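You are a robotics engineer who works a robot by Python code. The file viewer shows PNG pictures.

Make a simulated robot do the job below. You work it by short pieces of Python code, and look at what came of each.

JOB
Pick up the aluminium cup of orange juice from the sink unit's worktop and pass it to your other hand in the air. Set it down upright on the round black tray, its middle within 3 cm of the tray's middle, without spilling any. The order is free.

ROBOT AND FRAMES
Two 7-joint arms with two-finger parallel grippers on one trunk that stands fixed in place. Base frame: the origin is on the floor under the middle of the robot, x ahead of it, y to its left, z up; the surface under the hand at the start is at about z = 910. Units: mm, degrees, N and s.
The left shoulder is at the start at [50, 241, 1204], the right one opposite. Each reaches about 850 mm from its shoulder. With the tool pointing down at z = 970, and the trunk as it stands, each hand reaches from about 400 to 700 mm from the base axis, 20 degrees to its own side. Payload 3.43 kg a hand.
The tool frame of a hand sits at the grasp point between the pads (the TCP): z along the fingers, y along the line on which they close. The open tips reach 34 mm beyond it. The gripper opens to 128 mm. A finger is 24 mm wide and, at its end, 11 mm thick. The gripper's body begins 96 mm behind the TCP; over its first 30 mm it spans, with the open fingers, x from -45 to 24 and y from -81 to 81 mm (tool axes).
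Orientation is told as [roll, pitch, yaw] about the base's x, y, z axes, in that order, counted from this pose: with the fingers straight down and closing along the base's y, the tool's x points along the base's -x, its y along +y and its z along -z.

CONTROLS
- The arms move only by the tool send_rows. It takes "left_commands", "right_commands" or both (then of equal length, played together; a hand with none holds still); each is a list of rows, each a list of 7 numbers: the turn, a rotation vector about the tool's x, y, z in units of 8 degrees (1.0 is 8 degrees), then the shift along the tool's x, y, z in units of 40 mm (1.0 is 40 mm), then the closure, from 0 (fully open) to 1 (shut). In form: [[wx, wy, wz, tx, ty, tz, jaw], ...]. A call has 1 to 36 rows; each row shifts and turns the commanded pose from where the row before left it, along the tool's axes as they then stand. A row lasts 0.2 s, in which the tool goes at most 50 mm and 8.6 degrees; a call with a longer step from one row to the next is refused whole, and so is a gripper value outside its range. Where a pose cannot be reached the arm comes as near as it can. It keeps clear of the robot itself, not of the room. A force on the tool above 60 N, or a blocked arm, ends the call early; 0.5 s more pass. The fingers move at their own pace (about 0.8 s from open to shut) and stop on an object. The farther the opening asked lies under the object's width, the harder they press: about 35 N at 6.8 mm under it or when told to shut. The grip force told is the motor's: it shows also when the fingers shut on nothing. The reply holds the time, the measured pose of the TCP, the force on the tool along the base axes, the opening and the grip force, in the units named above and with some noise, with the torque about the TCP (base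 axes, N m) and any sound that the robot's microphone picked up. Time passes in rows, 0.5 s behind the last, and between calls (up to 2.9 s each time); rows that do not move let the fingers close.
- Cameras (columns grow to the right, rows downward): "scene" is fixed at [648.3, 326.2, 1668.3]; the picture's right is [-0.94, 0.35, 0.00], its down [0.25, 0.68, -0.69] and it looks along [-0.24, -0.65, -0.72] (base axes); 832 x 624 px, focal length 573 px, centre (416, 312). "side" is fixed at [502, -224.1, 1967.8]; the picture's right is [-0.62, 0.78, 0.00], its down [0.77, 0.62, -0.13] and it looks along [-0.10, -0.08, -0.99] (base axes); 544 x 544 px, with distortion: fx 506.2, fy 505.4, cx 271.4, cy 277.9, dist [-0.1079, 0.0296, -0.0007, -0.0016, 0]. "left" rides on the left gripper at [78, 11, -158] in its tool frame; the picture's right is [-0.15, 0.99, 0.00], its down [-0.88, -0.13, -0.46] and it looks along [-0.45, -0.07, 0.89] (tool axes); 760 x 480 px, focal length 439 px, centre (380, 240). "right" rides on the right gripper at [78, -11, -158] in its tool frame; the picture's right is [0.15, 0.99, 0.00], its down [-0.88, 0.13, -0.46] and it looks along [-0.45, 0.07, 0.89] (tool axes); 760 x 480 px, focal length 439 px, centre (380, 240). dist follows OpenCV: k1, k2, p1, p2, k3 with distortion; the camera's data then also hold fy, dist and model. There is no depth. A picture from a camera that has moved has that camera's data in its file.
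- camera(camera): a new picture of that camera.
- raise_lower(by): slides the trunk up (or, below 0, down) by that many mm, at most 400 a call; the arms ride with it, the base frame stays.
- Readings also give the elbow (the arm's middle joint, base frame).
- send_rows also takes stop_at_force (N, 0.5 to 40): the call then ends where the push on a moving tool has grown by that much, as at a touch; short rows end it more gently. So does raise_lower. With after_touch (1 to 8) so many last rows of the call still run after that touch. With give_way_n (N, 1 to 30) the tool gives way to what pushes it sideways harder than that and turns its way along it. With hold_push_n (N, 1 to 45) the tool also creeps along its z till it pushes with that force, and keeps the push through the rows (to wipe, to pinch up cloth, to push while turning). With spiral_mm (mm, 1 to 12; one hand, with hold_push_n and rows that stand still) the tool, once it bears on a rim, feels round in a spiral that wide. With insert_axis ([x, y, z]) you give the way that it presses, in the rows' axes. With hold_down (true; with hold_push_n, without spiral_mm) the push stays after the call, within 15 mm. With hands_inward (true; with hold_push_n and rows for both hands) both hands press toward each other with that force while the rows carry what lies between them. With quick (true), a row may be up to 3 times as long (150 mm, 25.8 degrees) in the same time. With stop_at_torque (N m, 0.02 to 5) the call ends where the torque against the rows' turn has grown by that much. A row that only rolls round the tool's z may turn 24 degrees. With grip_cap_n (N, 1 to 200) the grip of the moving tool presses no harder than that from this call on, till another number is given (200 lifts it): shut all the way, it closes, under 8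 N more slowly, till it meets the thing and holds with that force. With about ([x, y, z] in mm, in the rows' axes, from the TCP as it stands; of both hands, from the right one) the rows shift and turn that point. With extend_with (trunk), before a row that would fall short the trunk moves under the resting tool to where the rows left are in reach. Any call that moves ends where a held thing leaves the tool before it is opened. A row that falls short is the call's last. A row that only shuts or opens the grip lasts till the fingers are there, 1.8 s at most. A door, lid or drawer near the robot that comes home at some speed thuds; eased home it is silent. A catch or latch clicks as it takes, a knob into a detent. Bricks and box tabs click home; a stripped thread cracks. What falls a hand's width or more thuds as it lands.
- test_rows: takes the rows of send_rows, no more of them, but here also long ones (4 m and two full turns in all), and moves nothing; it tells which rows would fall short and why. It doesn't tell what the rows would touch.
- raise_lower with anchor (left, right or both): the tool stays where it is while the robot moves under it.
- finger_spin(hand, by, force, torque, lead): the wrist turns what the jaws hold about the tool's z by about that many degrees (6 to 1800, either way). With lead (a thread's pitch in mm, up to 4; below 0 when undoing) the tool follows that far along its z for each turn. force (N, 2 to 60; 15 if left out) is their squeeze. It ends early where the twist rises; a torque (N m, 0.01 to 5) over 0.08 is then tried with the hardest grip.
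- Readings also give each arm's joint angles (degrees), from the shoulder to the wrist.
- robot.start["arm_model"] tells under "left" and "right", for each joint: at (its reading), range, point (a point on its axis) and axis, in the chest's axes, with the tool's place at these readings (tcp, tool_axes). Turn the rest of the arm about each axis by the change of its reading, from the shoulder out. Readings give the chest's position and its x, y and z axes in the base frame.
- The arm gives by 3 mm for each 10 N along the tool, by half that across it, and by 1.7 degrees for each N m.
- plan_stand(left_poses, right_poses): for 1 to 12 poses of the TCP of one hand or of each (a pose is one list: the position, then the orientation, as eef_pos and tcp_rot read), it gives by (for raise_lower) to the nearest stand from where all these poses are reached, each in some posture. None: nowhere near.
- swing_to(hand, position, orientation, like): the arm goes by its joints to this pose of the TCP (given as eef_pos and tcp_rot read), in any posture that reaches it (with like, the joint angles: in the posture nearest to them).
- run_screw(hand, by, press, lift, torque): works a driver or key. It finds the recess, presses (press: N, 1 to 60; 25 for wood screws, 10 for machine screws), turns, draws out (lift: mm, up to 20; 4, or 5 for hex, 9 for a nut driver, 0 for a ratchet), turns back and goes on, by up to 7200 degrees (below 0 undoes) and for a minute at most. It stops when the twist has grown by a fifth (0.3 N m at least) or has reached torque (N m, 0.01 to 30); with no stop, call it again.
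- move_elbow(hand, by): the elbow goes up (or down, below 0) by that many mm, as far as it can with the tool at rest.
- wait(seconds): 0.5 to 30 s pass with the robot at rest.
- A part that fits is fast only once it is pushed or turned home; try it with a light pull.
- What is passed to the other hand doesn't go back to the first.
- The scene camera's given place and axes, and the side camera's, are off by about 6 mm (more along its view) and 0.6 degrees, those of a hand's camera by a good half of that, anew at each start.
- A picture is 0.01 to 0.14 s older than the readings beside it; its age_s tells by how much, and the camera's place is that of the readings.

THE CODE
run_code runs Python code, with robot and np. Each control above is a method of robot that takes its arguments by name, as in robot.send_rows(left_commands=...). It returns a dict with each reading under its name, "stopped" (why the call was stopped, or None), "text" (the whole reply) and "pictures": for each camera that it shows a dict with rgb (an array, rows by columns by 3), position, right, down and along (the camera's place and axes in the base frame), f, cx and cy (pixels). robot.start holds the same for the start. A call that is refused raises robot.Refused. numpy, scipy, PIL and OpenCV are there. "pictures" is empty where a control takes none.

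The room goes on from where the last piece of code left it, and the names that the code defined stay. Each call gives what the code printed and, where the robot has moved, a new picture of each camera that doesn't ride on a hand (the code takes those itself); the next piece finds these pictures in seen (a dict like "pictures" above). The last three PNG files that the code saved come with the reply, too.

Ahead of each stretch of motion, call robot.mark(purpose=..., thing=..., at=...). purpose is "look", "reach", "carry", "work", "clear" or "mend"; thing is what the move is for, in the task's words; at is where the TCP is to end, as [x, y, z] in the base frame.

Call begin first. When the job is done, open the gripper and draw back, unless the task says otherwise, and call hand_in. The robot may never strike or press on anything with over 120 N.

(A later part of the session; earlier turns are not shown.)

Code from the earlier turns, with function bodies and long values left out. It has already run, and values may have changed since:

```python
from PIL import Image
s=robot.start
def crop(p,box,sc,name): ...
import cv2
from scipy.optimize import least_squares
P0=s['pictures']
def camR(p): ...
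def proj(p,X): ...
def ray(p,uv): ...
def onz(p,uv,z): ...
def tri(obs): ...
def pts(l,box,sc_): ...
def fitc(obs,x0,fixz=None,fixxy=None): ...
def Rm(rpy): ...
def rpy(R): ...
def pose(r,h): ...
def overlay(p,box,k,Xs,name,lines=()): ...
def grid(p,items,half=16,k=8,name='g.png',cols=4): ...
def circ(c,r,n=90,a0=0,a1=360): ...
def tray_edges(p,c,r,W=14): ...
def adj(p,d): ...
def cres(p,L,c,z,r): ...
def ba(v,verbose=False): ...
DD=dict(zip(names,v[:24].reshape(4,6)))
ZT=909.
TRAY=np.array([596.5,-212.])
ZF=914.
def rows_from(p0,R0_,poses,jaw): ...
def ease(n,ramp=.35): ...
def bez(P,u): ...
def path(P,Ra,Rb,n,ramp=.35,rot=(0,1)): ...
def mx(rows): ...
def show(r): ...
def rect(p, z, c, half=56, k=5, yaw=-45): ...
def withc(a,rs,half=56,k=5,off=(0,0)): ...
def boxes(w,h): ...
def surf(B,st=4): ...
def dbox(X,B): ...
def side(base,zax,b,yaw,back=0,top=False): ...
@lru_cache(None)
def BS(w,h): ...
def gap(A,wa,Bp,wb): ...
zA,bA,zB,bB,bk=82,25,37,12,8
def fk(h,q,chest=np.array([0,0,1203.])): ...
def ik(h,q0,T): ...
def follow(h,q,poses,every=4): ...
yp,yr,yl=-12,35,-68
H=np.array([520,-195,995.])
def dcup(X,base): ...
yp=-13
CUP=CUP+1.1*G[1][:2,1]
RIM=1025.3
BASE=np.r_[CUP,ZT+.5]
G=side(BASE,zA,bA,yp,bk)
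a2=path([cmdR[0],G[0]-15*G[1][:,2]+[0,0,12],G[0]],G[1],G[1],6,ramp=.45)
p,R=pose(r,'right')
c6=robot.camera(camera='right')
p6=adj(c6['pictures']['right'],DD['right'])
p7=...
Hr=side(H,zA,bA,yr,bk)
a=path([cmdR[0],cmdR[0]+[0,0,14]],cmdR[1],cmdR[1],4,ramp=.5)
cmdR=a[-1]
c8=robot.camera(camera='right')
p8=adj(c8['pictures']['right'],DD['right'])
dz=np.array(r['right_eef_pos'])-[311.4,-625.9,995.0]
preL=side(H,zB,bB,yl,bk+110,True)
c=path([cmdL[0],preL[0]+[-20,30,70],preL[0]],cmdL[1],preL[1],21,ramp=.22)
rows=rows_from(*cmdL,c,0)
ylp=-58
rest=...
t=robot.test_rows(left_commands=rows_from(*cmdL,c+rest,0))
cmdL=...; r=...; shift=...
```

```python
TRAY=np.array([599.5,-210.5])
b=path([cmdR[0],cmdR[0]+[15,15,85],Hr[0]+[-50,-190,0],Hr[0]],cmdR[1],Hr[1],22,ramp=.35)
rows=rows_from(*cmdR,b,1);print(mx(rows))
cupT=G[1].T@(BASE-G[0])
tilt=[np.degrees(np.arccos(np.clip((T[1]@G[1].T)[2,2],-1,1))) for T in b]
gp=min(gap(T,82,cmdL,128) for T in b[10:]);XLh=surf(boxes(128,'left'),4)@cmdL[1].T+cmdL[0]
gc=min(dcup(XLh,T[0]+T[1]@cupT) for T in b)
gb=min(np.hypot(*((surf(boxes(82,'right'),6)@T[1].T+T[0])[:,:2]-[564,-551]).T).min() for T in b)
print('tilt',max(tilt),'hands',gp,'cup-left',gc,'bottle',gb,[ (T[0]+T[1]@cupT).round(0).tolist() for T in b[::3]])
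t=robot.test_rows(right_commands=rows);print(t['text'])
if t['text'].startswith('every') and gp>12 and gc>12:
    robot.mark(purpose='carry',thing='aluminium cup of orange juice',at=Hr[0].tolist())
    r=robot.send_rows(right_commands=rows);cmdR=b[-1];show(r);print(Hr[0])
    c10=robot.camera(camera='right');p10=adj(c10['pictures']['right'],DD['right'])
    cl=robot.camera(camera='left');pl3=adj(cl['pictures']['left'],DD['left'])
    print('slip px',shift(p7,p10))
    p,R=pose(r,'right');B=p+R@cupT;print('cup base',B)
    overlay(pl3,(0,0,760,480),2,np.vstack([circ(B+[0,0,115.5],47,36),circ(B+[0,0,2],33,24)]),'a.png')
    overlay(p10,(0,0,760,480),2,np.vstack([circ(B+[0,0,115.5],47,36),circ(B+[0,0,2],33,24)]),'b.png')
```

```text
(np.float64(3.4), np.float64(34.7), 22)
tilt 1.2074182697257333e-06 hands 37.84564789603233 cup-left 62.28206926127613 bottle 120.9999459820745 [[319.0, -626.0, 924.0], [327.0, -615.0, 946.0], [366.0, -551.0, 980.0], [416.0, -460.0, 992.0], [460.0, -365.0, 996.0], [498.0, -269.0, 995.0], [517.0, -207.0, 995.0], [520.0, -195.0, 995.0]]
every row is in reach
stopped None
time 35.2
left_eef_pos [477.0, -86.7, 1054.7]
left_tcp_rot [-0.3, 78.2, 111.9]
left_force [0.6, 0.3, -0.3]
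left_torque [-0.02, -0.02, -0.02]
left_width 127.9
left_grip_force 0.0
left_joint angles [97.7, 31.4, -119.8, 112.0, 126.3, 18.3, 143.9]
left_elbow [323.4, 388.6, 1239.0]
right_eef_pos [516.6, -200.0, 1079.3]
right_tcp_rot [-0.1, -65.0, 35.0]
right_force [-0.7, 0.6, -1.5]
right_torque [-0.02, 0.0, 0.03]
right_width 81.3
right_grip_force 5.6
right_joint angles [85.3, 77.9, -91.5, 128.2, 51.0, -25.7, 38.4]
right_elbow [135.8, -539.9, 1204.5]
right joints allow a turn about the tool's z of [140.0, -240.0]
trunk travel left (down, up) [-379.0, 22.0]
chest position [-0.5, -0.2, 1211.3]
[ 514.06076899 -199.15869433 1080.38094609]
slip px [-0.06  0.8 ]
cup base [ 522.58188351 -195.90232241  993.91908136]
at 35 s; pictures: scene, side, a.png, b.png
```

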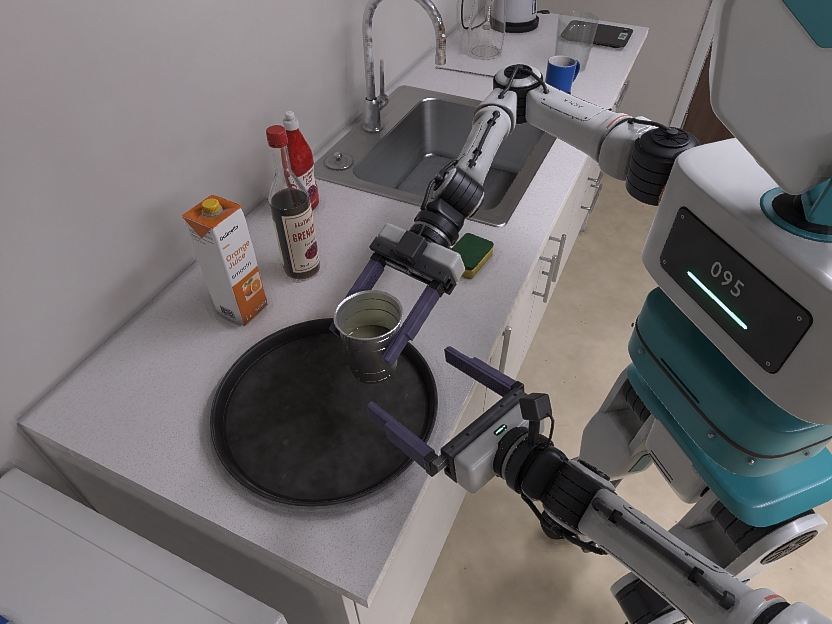

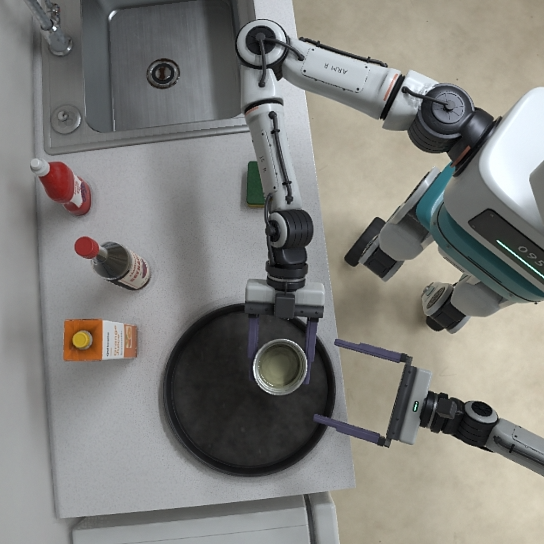

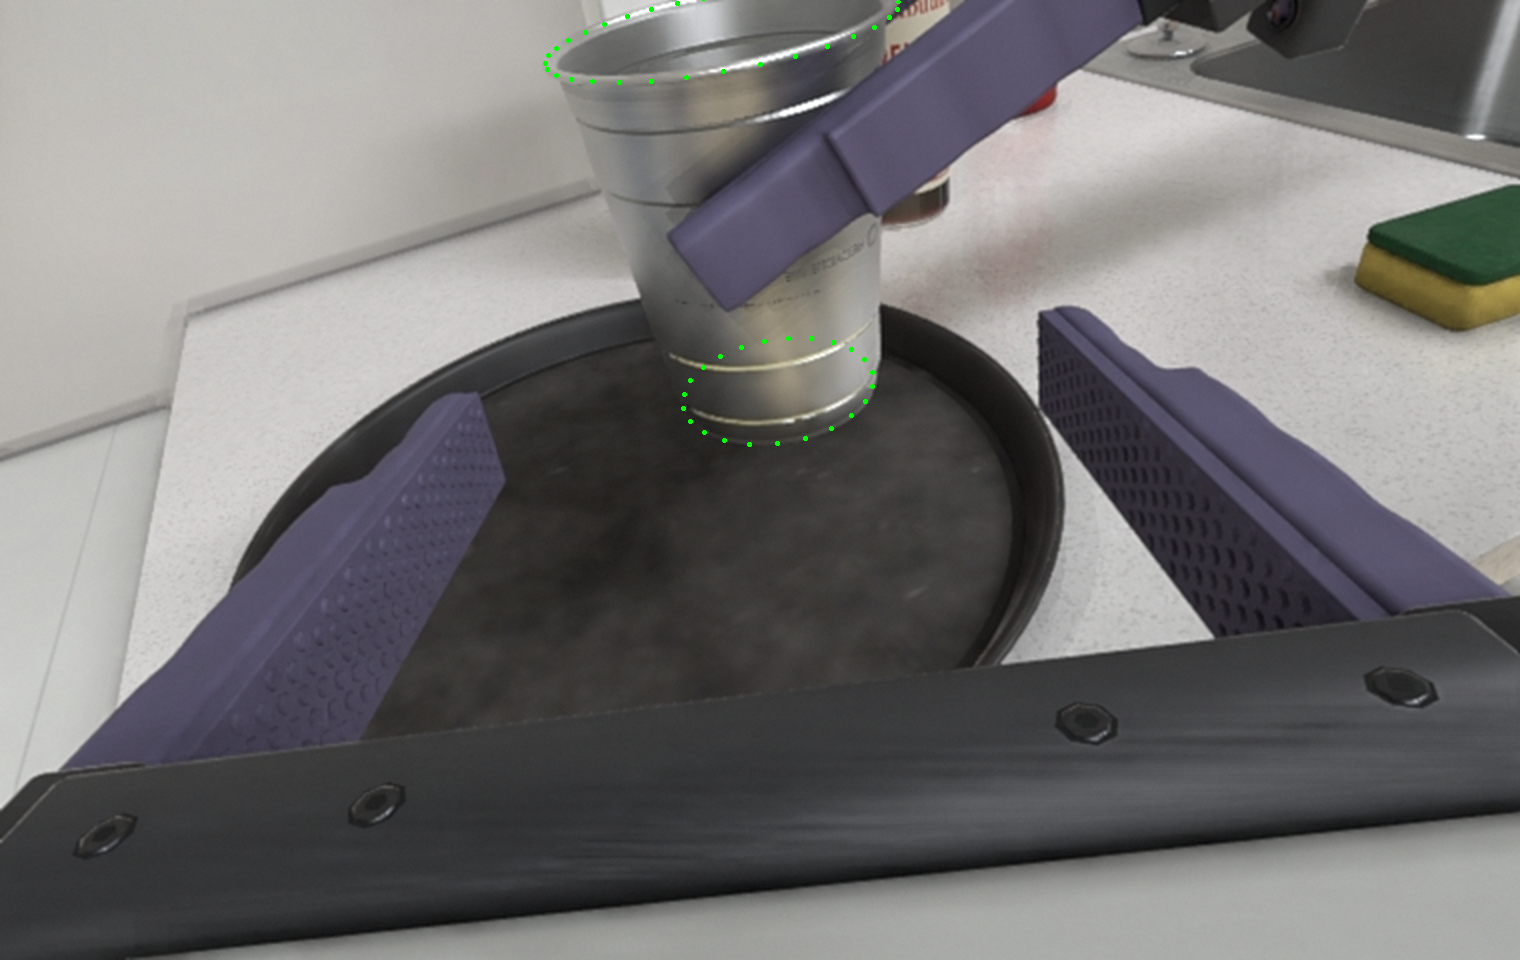

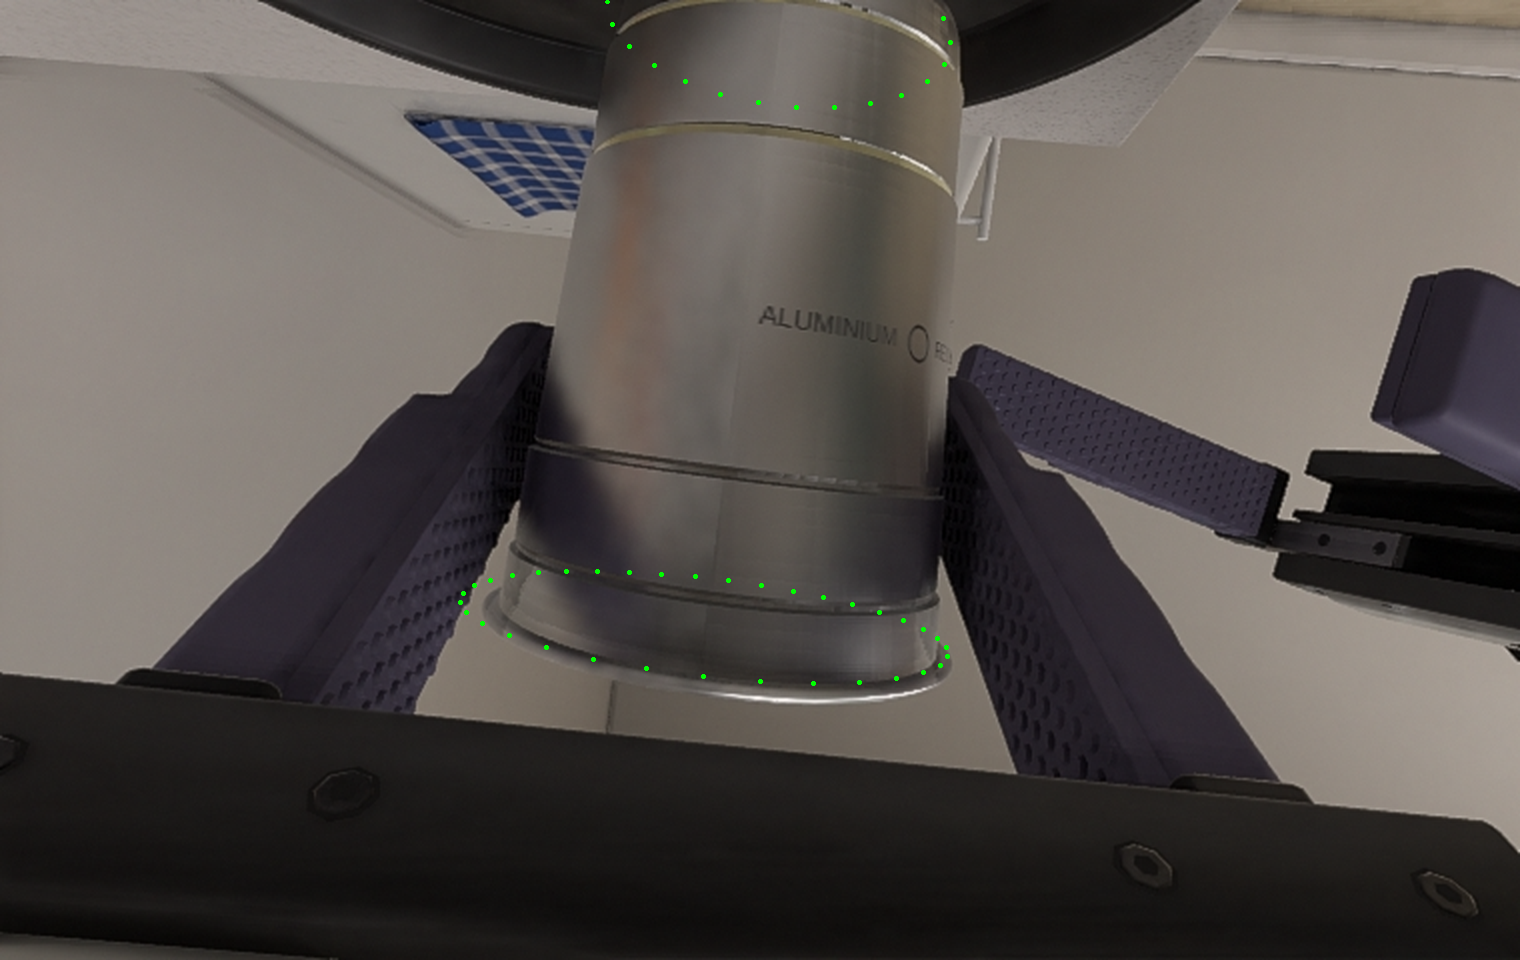

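```python
def tool_from(p,h):
    q=P0[h];p0,R0_=pose(s,h)
    Rc=camR(q)@R0_;tc=R0_.T@(q['position']-p0)
    R=np.linalg.solve(camR(p),Rc);u,_,vt=np.linalg.svd(R);R=u@vt
    return p['position']-R@tc,R
cr=robot.camera(camera='right')['pictures']['right'];cl=robot.camera(camera='left')['pictures']['left']
TR=tool_from(cr,'right');TL=tool_from(cl,'left');print(TR[0].round(1),rpy(TR[1]).round(1),TL[0].round(1),'cmdL',cmdL[0].round(1))
B=TR[0]+TR[1]@cupT;print('cup base',B.round(1))
GL=side(B,zB,bB,yl,bk,True)
c=path([cmdL[0],GL[0]-50*GL[1][:,2],GL[0]],cmdL[1],GL[1],9,ramp=.45)
gp=[round(gap(TR,82,T,w),1) for T in c[4:] for w in(104,128)];print(gp,round(gap(TR,82,GL,74),1))
jaw=1-104/128
t=robot.test_rows(left_commands=rows_from(*cmdL,c,jaw));print(t['text'])
if min(gp)>8 and t['text'].startswith('every'):
    robot.mark(purpose='reach',thing='aluminium cup of orange juice',at=GL[0].tolist())
    r=robot.send_rows(left_commands=rows_from(*cmdL,c,jaw));cmdL=c[-1];show(r)
    cr=robot.camera(camera='right')['pictures']['right'];cl=robot.camera(camera='left')['pictures']['left']
    TR=tool_from(cr,'right');TL=tool_from(cl,'left');B=TR[0]+TR[1]@cupT
    print('cup axis in left tool',(TL[1].T@(B+[0,0,zB]-TL[0])).round(1))
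    cs_=np.vstack([circ(B+[0,0,115.5],47,36),circ(B+[0,0,2],33,24),circ(B+[0,0,50],38,24)])
    overlay(adj(cl,DD['left']),(0,0,760,480),2,cs_,'a.png');overlay(adj(cr,DD['right']),(0,0,760,480),2,cs_,'b.png')
```

```text
[ 514.  -199.3 1079.7] [ -0.5 -65.   35.5] [ 478.8  -84.4 1054.4] cmdL [ 476.8  -88.  1056.5]
cup base [ 520.1 -195.4  994.3]
[np.float64(20.0), np.float64(25.5), np.float64(20.1), np.float64(25.6), np.float64(20.1), np.float64(25.6), np.float64(20.1), np.float64(25.6), np.float64(20.1), np.float64(25.6)] 13.3
every row is in reach
stopped None
time 37.5
left_eef_pos [518.5, -186.9, 1032.0]
left_tcp_rot [0.2, 78.2, 112.2]
left_force [0.5, -0.5, 0.5]
left_torque [-0.03, 0.03, 0.03]
left_width 105.9
left_grip_force 0.1
left_joint angles [91.7, 11.9, -116.4, 91.1, 127.8, 17.4, 147.0]
left_elbow [355.3, 286.3, 1211.6]
right_eef_pos [516.2, -200.1, 1079.5]
right_tcp_rot [-0.1, -65.1, 35.0]
right_force [0.0, 0.2, -2.2]
right_torque [-0.02, 0.02, 0.0]
right_width 81.3
right_grip_force 5.0
right_joint angles [85.1, 77.9, -91.5, 128.2, 50.8, -25.6, 38.5]
right_elbow [135.8, -539.9, 1204.5]
left joints allow a turn about the tool's z of [350.0, -70.0]
trunk travel left (down, up) [-379.0, 22.0]
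chest position [2.0, -1.2, 1212.5]
cup axis in left tool [ 1.8  3.5 10.7]
at 37 s; pictures: scene, side, a.png, b.png
```

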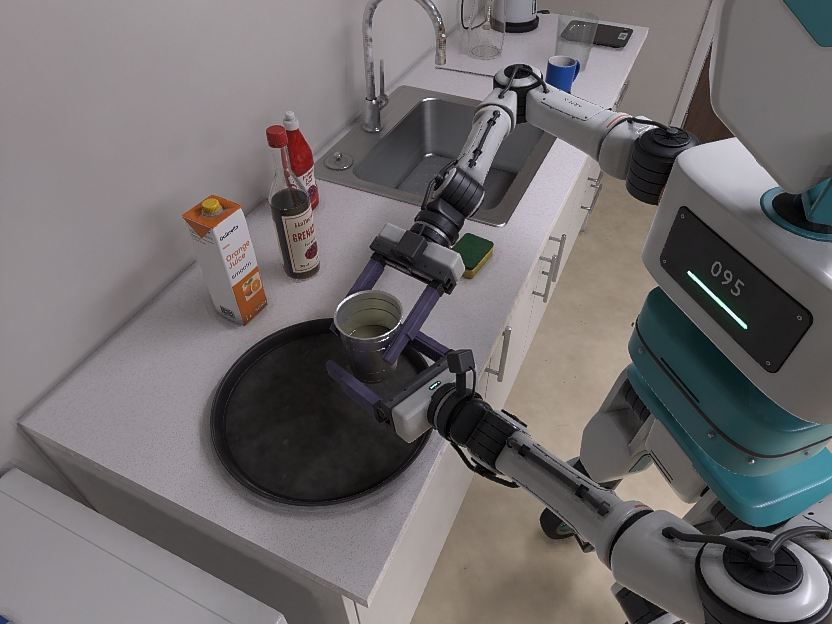

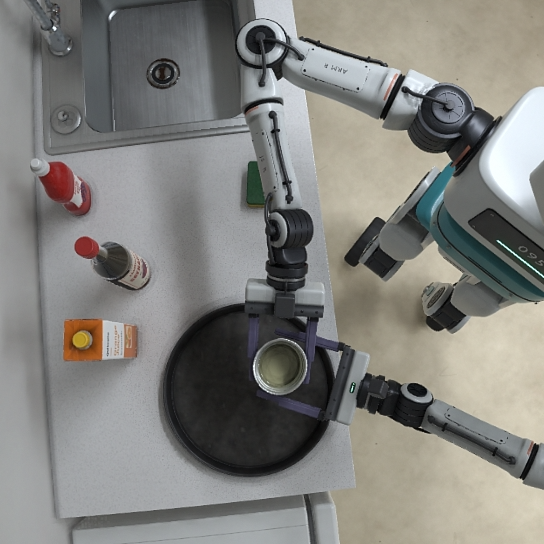

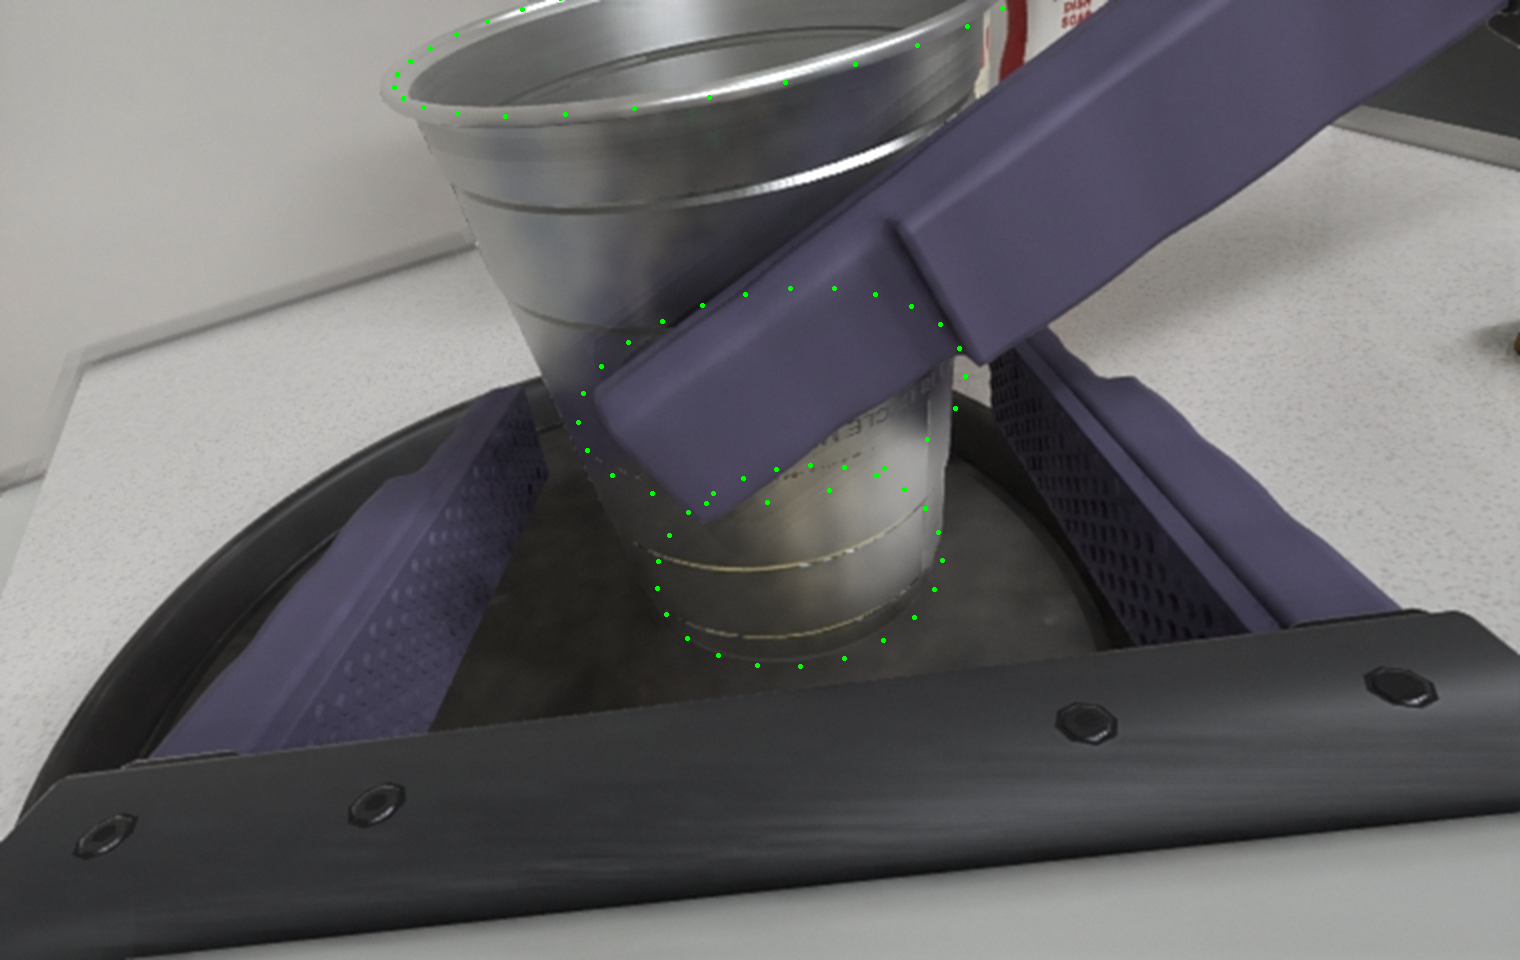

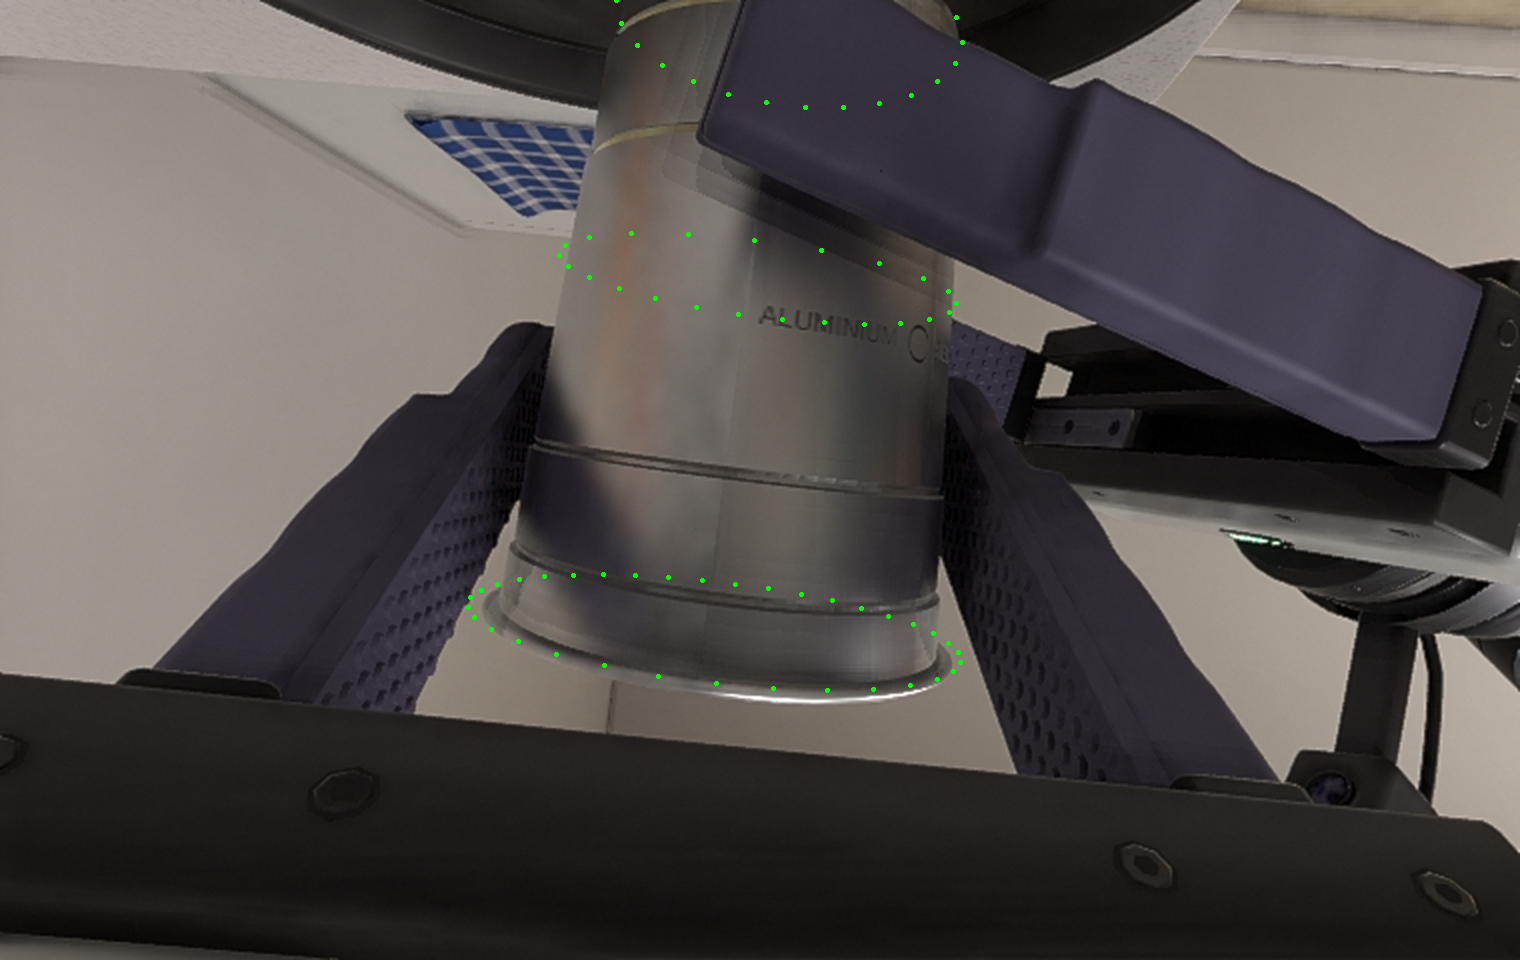

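```python
pl4=adj(cl,DD['left'])
q=dict(pl4);q['rgb']=np.clip((pl4['rgb']/255.)**.5*255,0,255).astype(np.uint8)
crop(q,(240,150,520,350),5,'a.png')
# finger-tip check of the tool frame in this picture
print(proj(pl4,[TL[0]+TL[1]@[a_*11.5,b_*53,34] for a_ in(1,-1) for b_ in(-1,1)]).round(1))
```

```text
[[261.7 193.1]
 [493.9 159.2]
 [274.5 237.5]
 [495.5 206.8]]
at 37 s; pictures: a.png
```

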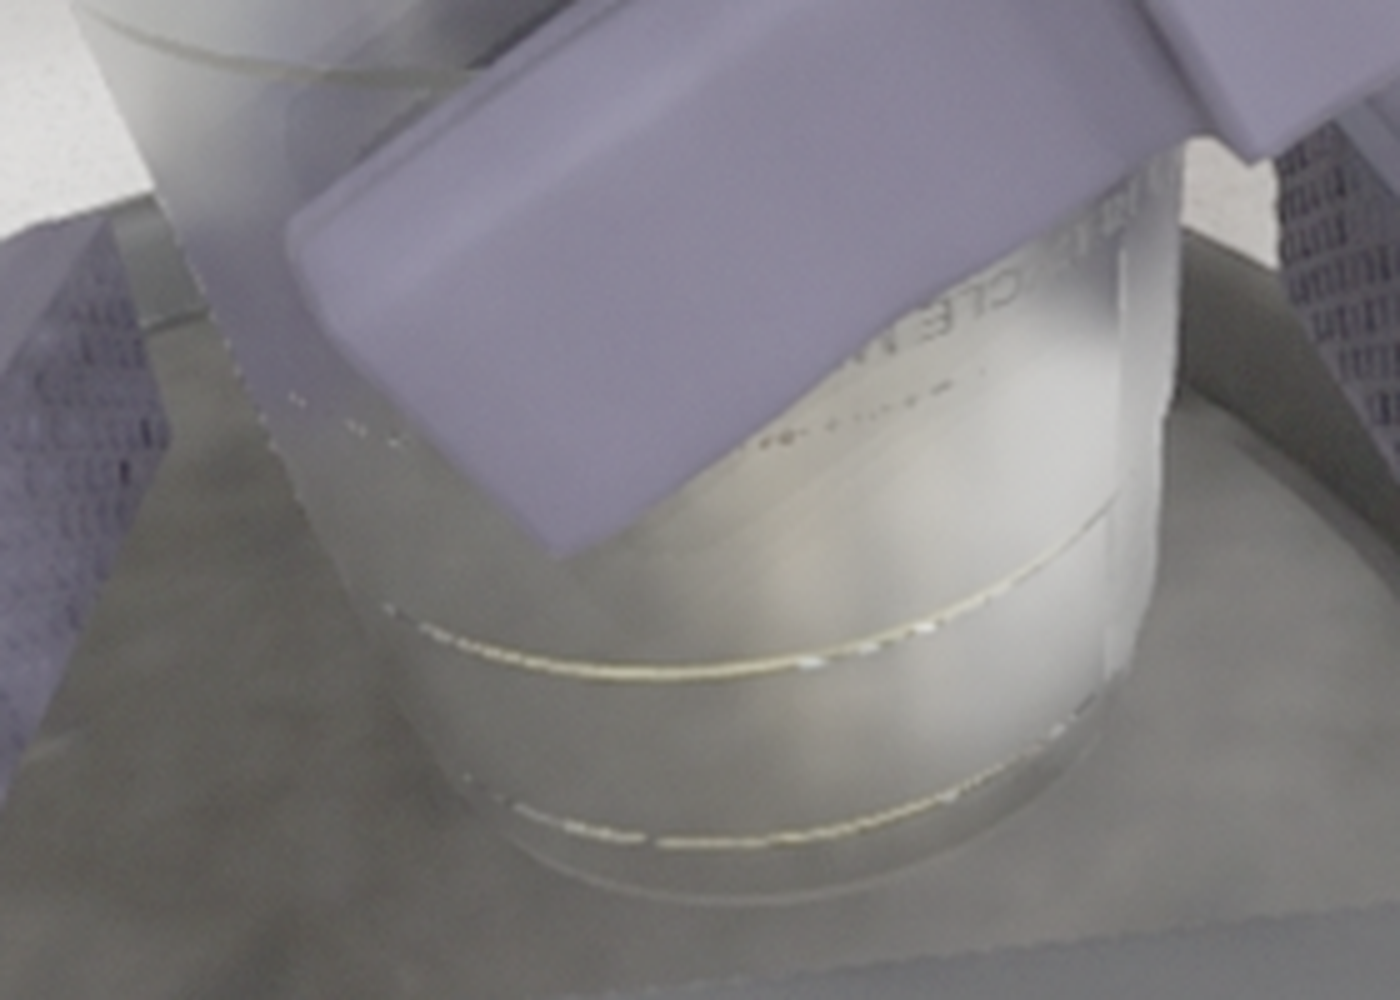

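```python
Ls=pts([(155,195),(225,340),(300,500),(80,30)],(240,150),5);Rs=pts([(1183,160),(1175,350),(1160,500)],(240,150),5)
yv=TL[1][:,1]*[1,1,0];yv/=np.linalg.norm(yv)
def rz(uv,c):
    d=ray(pl4,uv);o_=pl4['position'];t=((c[:2]-o_[:2])@d[:2])/(d[:2]@d[:2]);X=o_+t*d
    return np.hypot(*(X[:2]-c[:2])),X[2]-B[2]
def f(v_):
    c=B+v_[0]*yv;return [rz(uv,c)[0]-(v_[1]+v_[2]*(rz(uv,c)[1]-50)) for uv in Ls+Rs]
o=least_squares(f,[0,38,.1]);print(o.x.round(2),np.round(o.fun,2),[np.round(rz(uv,B+o.x[0]*yv),1) for uv in Ls+Rs])
off=TL[1].T@(B+o.x[0]*yv+[0,0,zB]-TL[0]);print('axis in tool',off.round(1))
if abs(off[1])<4:
    tgt=(cmdL[0]+off[1]*cmdL[1][:,1],cmdL[1])
    r=robot.send_rows(left_commands=rows_from(*cmdL,[tgt],1)+[[0,0,0,0,0,0,1]]*2,grip_cap_n=6);cmdL=tgt;show(r)
    cr=robot.camera(camera='right')['pictures']['right'];cl=robot.camera(camera='left')['pictures']['left']
    print('slip px',shift(p7,cr));Image.fromarray(cl['rgb']).resize((1520,960),Image.LANCZOS).save('a.png');Image.fromarray(cr['rgb']).resize((1520,960),Image.LANCZOS).save('b.png')
```

```text
[-2.01 37.98  0.08] [ 0.16 -0.07 -0.2   0.11 -0.38  0.26  0.12] [array([39.3, 64.6]), array([38., 51.]), array([36.5, 34.2]), array([40.3, 78.3]), array([37.8, 51.9]), array([37. , 34.1]), array([35.6, 18.1])]
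axis in tool [ 1.8  1.5 10.7]
stopped None
time 38.5
left_eef_pos [516.9, -187.0, 1033.2]
left_tcp_rot [0.3, 78.2, 112.4]
left_force [-0.7, -0.2, 0.0]
left_mean force [0.26, 0.5, -0.32]
left_torque [0.02, -0.03, 0.03]
left_width 91.3
left_grip_force 0.0
left_joint angles [92.0, 12.0, -116.6, 91.5, 128.2, 17.6, 146.8]
left_elbow [357.6, 287.6, 1210.8]
right_eef_pos [516.2, -200.2, 1079.6]
right_tcp_rot [-0.1, -65.1, 35.0]
right_force [-0.4, 0.4, -1.7]
right_mean force [0.11, 0.09, -2.1]
right_torque [-0.01, 0.01, -0.01]
right_width 81.3
right_grip_force 6.0
right_joint angles [85.1, 77.9, -91.5, 128.2, 50.8, -25.6, 38.5]
right_elbow [135.8, -539.9, 1204.5]
left joints allow a turn about the tool's z of [350.0, -70.0]
trunk travel left (down, up) [-379.0, 22.0]
chest position [1.9, -1.3, 1212.5]
slip px [0.07 0.82]
at 39 s; pictures: scene, side, a.png, b.png
```

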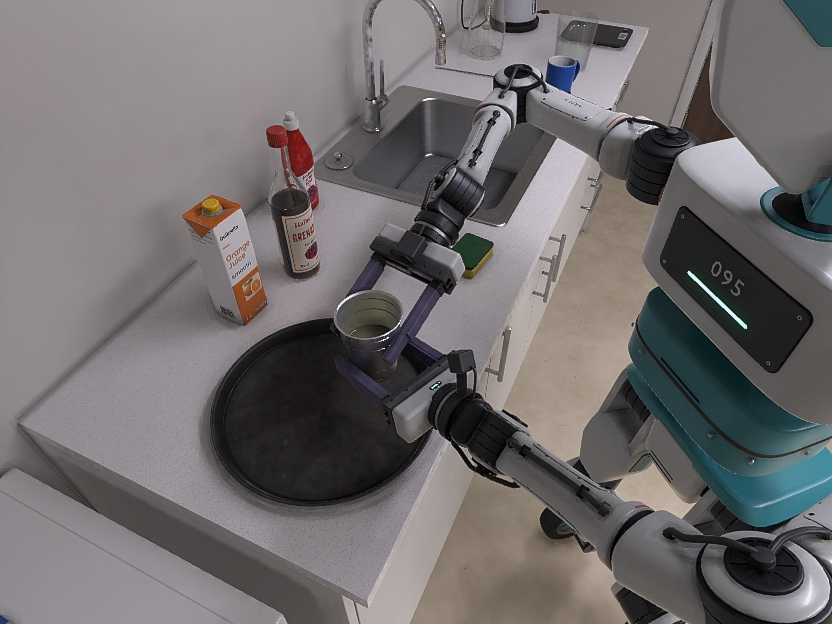

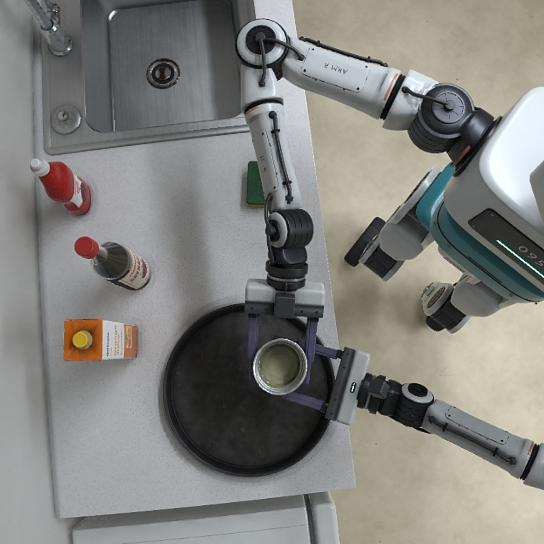

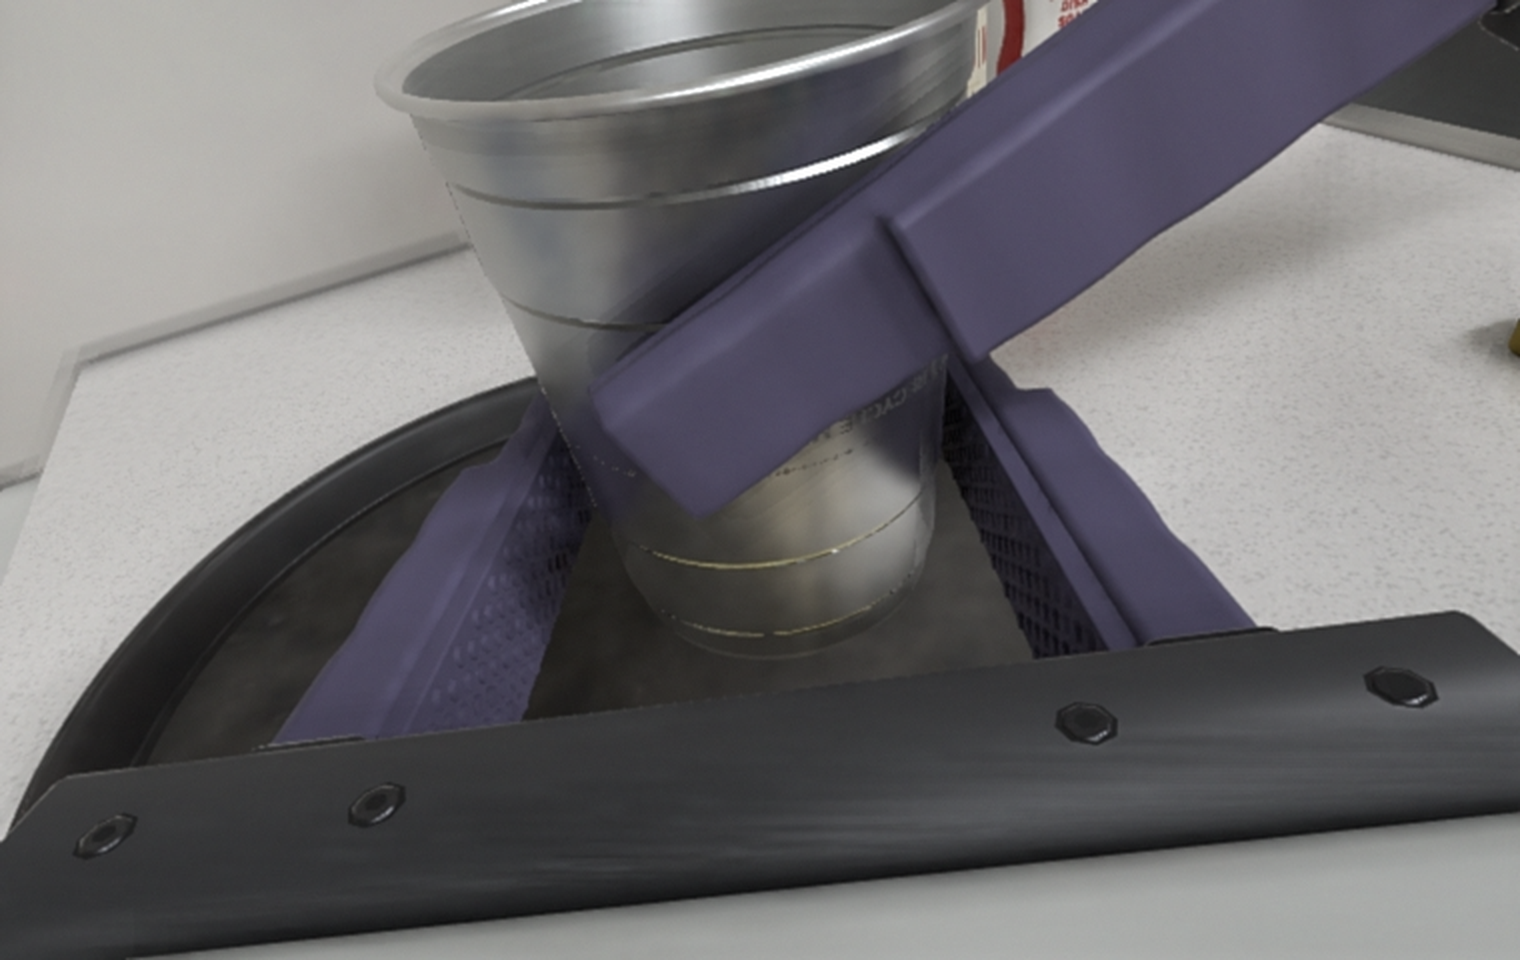

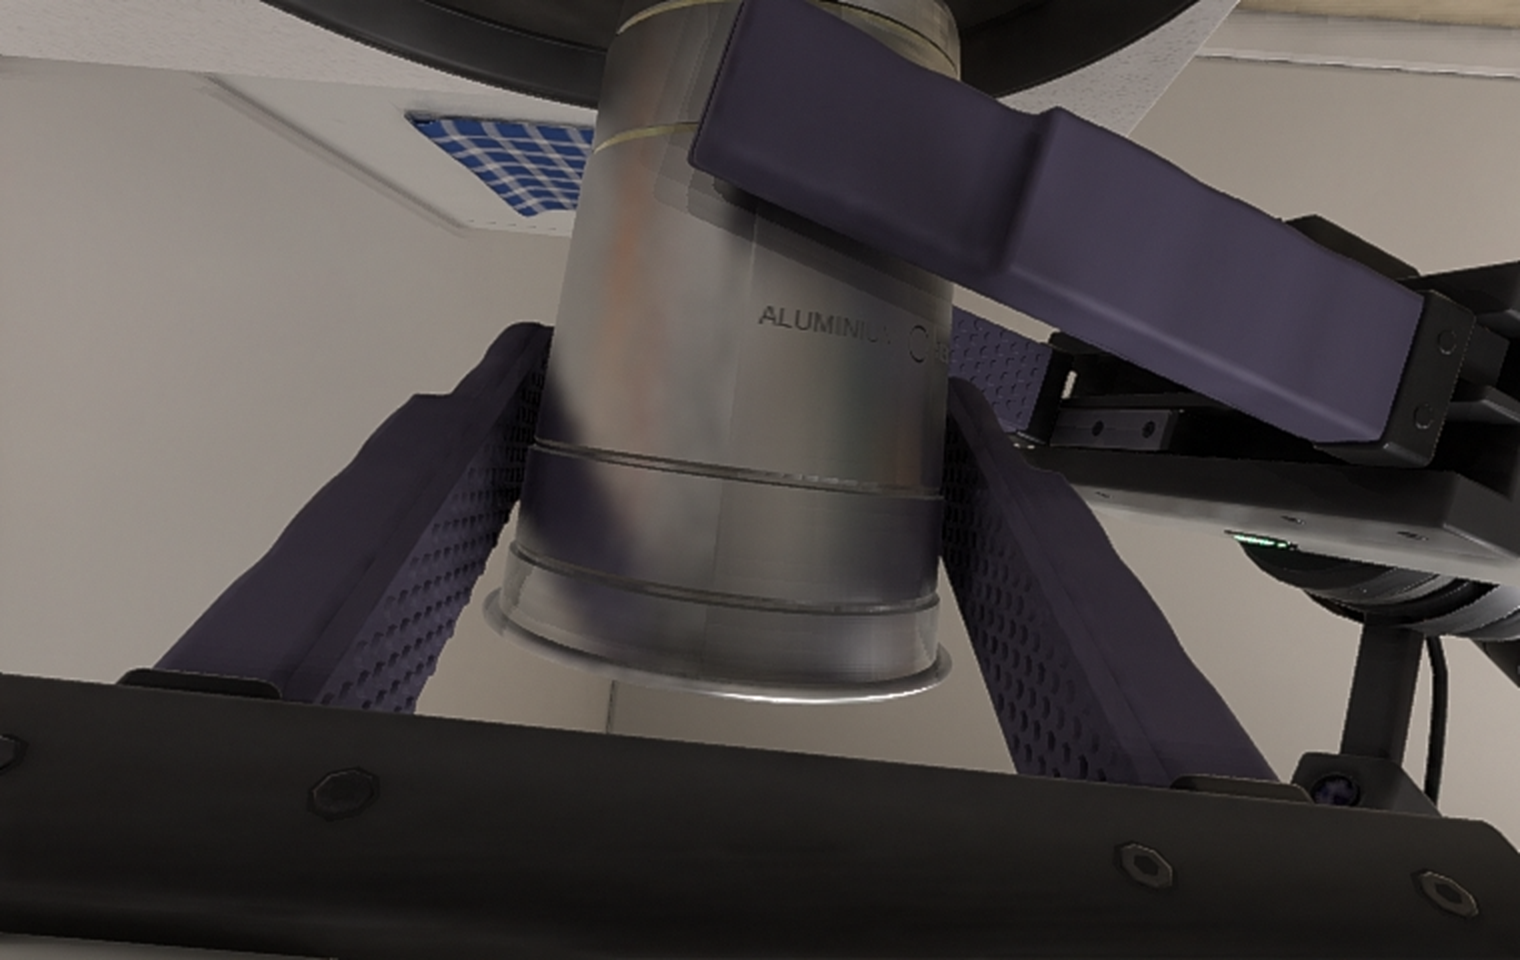

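```python
r=robot.wait(seconds=1.0);show(r)
cr=robot.camera(camera='right')['pictures']['right'];cl=robot.camera(camera='left')['pictures']['left'];clh=cl
print('slip px',shift(p7,cr));Image.fromarray(cl['rgb']).resize((1520,960),Image.LANCZOS).save('a.png');Image.fromarray(cr['rgb']).resize((1520,960),Image.LANCZOS).save('b.png')
```

```text
stopped None
time 40.5
left_eef_pos [517.4, -187.2, 1033.0]
left_tcp_rot [0.4, 78.0, 112.5]
left_force [-0.1, 0.4, 1.3]
left_mean force [-0.39, 0.31, -0.09]
left_torque [0.02, -0.02, 0.03]
left_width 74.8
left_grip_force 4.5
left_joint angles [91.9, 12.0, -116.5, 91.3, 128.1, 17.4, 146.8]
left_elbow [357.6, 287.6, 1210.8]
right_eef_pos [515.0, -200.2, 1079.9]
right_tcp_rot [-0.2, -65.1, 35.0]
right_force [-0.1, 1.0, -0.2]
right_mean force [0.23, -0.48, -0.63]
right_torque [0.0, 0.0, -0.02]
right_width 80.8
right_grip_force 4.9
right_joint angles [85.2, 77.9, -91.5, 128.2, 50.8, -25.6, 38.5]
right_elbow [135.8, -539.9, 1204.5]
trunk travel left (down, up) [-379.0, 22.0]
chest position [2.0, -1.3, 1212.5]
slip px [-2.5   0.11]
at 40 s; pictures: scene, side, a.png, b.png
```

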